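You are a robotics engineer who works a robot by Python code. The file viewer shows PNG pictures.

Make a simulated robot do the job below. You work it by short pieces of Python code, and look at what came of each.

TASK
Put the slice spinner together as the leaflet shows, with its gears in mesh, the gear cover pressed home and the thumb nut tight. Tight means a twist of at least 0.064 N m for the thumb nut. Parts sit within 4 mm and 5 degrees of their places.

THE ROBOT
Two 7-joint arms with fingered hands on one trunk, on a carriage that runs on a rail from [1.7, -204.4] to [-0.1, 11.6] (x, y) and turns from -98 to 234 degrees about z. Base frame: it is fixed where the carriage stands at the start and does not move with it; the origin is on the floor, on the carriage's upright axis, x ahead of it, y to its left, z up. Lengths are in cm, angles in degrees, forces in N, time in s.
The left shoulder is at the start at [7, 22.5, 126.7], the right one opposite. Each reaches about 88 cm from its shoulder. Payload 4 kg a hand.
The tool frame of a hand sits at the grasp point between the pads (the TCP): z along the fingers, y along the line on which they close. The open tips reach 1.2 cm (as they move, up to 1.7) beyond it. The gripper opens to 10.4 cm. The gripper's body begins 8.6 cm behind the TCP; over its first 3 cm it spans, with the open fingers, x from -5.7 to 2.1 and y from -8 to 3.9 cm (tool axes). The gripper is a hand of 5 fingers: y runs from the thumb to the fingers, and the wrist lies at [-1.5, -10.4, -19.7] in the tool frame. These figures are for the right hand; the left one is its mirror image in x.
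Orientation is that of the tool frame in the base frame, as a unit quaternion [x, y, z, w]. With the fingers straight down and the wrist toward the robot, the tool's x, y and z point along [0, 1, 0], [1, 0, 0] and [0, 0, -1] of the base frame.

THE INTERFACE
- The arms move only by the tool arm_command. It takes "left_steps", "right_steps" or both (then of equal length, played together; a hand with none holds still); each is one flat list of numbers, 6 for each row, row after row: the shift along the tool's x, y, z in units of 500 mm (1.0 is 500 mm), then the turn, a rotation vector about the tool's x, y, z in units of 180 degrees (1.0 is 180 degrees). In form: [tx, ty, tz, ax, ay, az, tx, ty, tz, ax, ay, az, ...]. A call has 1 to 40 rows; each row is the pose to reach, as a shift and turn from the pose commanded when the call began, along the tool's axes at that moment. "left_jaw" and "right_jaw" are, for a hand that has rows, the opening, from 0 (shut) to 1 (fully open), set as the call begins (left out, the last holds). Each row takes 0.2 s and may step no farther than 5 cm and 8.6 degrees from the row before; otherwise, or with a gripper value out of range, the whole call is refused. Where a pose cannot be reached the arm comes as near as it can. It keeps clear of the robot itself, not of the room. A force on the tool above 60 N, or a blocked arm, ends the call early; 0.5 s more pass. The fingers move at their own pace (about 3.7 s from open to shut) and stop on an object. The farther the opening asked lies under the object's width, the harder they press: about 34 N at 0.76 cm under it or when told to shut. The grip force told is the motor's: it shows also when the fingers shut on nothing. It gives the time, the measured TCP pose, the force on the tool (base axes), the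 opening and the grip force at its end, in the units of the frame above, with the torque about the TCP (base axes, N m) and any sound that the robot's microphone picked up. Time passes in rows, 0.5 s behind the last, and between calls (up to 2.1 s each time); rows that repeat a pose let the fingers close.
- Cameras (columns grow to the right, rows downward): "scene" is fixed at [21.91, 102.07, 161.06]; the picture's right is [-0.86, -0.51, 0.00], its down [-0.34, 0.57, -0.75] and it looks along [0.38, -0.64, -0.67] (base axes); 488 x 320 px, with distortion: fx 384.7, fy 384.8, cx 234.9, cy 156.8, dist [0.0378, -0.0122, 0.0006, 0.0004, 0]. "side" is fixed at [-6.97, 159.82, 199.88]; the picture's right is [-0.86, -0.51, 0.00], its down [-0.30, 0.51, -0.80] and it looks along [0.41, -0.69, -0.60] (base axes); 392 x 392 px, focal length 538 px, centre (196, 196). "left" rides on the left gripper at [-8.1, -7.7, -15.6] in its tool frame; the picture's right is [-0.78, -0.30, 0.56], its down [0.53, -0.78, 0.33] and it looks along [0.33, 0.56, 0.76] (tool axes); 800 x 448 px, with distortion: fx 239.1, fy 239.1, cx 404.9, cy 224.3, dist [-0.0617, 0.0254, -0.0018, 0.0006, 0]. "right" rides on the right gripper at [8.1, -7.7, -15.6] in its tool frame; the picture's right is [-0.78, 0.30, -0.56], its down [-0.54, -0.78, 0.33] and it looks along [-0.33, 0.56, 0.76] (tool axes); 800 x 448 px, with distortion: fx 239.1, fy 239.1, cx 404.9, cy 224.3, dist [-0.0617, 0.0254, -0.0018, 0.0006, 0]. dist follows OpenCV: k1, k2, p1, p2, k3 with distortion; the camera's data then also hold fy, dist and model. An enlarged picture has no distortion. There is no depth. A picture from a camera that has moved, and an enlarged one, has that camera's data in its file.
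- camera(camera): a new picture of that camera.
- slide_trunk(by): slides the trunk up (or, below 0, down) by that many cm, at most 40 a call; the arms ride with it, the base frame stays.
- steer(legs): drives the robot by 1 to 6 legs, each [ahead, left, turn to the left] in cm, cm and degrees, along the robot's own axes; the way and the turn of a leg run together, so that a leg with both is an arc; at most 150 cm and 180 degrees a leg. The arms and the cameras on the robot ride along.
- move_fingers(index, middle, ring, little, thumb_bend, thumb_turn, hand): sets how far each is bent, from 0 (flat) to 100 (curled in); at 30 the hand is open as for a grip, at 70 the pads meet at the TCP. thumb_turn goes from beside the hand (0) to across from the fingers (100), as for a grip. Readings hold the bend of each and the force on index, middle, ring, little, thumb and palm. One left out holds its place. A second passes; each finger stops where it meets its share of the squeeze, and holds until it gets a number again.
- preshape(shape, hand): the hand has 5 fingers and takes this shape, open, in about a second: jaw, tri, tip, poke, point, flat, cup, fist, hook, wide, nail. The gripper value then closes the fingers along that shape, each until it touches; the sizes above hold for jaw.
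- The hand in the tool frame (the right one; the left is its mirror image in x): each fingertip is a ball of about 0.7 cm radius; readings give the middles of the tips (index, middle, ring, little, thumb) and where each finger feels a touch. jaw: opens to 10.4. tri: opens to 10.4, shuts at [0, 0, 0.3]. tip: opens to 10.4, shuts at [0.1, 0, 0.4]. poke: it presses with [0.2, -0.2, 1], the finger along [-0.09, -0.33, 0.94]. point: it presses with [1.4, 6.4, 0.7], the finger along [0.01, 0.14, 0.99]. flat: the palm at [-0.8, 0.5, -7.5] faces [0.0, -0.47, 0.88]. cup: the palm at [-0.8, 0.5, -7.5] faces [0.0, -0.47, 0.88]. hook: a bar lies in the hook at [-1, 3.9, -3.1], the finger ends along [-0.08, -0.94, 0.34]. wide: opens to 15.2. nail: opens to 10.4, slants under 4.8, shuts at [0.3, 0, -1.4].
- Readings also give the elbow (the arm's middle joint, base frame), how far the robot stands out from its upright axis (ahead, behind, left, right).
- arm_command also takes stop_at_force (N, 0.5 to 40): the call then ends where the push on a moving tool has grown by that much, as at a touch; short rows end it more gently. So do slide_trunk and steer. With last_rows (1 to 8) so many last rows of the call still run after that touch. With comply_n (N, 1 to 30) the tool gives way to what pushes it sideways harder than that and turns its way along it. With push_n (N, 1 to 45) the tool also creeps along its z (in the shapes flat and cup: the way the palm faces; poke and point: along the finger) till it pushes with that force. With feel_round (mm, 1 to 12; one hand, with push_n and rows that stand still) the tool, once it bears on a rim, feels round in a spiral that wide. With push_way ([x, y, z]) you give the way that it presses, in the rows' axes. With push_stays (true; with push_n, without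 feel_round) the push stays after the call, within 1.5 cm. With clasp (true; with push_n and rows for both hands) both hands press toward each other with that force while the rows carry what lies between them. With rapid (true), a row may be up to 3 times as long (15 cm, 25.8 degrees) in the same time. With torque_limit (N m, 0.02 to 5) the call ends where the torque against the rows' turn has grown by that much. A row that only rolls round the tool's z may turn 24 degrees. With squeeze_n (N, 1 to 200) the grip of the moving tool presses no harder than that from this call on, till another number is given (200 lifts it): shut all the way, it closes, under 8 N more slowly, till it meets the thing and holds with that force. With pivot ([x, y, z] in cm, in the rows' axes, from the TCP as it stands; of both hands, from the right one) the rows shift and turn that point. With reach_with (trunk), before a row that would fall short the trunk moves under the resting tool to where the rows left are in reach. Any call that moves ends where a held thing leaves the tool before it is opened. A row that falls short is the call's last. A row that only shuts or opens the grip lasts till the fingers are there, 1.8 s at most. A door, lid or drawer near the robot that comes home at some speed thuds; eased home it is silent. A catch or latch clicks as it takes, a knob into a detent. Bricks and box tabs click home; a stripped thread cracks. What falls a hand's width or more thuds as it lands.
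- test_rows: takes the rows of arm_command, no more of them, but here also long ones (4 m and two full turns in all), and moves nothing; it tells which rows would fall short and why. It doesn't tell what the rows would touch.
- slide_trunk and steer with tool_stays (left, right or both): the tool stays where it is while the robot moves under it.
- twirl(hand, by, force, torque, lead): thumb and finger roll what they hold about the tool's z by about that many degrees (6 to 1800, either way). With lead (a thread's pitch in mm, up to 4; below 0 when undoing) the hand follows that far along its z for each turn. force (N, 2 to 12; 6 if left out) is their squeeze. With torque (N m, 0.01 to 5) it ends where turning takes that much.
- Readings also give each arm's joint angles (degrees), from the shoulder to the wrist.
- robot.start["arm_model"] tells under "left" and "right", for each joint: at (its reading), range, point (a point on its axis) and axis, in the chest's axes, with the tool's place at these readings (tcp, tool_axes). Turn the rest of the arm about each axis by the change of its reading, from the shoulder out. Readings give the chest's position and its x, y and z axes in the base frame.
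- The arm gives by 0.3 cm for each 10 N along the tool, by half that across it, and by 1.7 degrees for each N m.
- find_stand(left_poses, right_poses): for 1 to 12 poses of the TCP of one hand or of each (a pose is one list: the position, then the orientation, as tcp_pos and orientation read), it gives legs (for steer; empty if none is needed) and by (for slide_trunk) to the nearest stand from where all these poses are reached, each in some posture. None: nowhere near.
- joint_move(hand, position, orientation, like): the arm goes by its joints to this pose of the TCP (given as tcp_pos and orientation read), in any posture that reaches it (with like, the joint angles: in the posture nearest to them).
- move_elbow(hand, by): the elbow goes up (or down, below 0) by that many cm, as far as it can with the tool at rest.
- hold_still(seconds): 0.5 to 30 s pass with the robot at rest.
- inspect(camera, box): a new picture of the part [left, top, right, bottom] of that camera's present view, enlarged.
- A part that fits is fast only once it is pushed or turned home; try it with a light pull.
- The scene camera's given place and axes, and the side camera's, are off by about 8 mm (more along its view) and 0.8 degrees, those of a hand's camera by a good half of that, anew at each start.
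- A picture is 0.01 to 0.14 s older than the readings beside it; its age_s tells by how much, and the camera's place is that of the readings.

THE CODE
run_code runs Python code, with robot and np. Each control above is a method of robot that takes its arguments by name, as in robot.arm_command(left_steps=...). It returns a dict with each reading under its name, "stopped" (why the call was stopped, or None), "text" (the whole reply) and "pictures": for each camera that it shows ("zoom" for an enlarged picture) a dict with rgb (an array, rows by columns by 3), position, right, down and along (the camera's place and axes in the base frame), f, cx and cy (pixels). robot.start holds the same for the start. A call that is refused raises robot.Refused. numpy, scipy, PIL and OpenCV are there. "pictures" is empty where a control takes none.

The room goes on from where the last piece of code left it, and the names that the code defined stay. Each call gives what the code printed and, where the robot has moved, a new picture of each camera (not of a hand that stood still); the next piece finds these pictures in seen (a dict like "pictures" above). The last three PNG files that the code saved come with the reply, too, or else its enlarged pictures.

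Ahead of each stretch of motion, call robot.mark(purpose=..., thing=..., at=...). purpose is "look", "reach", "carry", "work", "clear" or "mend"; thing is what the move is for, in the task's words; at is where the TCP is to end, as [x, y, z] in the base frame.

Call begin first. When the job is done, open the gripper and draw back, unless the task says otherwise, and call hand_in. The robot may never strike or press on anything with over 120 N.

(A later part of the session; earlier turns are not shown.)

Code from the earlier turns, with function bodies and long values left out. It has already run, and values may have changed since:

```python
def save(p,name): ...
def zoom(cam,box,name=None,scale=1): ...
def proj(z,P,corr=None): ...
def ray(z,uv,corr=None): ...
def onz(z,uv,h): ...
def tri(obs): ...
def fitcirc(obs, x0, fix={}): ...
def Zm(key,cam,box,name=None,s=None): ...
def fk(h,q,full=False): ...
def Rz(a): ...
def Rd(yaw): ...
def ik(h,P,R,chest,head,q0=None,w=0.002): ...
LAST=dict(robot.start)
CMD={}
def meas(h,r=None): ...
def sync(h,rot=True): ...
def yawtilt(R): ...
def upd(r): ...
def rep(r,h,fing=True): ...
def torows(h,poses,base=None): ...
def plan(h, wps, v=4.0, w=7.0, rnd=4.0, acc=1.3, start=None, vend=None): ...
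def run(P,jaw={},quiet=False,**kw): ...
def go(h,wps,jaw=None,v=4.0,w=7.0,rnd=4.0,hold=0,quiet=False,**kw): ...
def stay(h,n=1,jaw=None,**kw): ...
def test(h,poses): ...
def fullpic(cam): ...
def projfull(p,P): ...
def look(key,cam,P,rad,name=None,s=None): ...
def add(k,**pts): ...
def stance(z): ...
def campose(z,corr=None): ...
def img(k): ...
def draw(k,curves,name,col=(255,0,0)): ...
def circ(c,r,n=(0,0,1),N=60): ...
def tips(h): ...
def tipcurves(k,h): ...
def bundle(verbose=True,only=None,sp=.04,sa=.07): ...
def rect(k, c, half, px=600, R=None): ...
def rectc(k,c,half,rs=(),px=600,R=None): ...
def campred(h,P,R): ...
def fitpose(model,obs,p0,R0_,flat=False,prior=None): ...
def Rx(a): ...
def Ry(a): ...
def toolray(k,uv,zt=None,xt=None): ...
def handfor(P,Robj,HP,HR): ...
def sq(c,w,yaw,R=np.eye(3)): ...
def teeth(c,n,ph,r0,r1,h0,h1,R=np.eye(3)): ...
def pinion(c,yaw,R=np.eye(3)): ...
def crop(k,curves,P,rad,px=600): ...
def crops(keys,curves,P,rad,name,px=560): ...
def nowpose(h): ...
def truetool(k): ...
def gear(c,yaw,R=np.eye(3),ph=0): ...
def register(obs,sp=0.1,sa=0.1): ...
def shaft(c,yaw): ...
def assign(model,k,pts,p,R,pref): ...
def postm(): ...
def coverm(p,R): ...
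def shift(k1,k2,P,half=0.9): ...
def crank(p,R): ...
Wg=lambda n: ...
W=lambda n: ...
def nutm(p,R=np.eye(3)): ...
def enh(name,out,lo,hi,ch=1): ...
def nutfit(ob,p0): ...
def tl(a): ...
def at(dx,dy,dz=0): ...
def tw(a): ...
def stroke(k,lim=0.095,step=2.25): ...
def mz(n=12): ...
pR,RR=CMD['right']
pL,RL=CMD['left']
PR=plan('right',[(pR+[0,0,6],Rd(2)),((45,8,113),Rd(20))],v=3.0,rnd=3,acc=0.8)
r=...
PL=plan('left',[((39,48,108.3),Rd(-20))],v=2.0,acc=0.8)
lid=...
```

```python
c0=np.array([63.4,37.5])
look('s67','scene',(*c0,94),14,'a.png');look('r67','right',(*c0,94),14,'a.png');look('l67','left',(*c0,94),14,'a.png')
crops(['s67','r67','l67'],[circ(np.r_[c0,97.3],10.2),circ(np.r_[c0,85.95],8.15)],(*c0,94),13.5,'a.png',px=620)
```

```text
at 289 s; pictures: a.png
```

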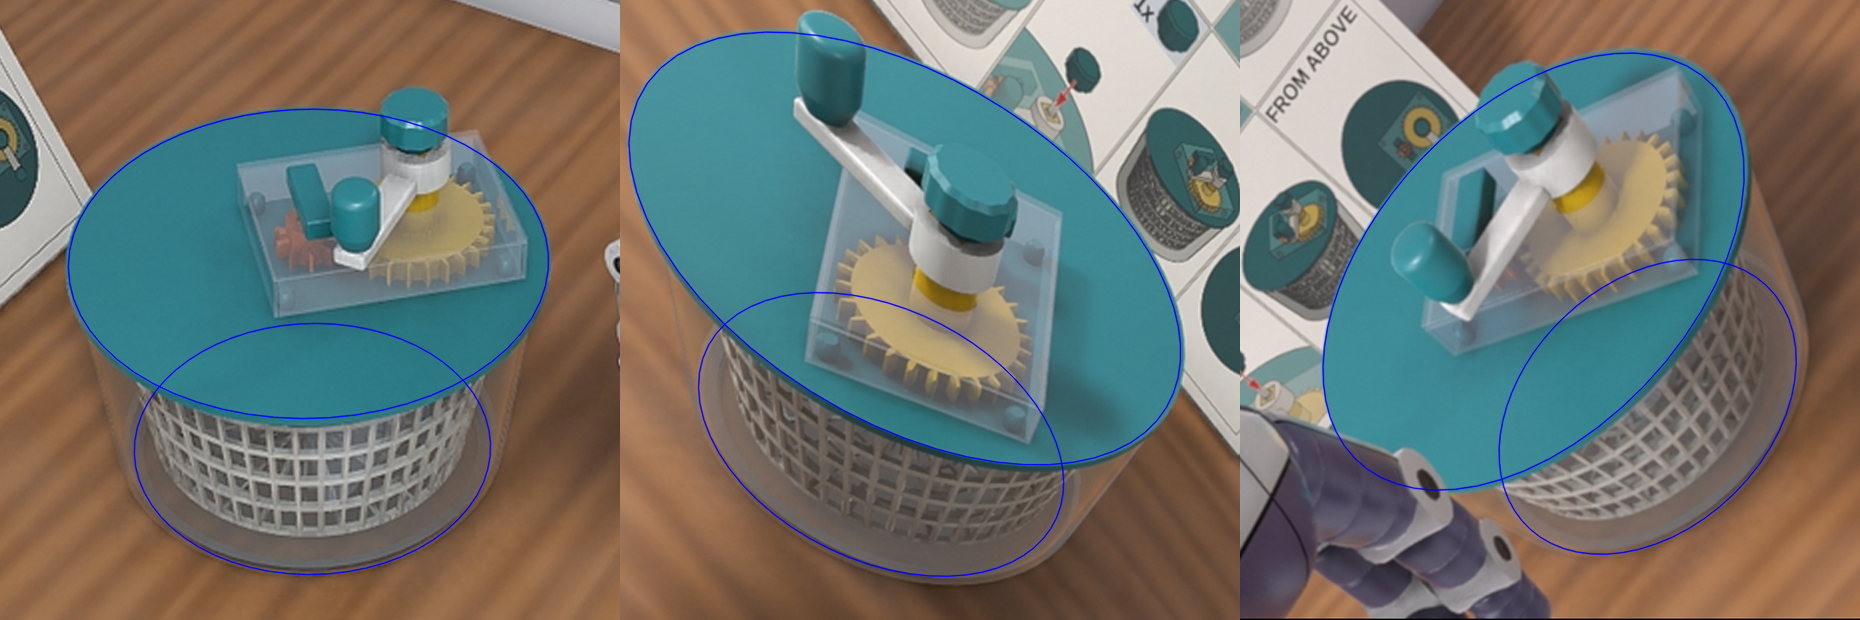

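Request:
hand_in()

```text
Handed in.
```

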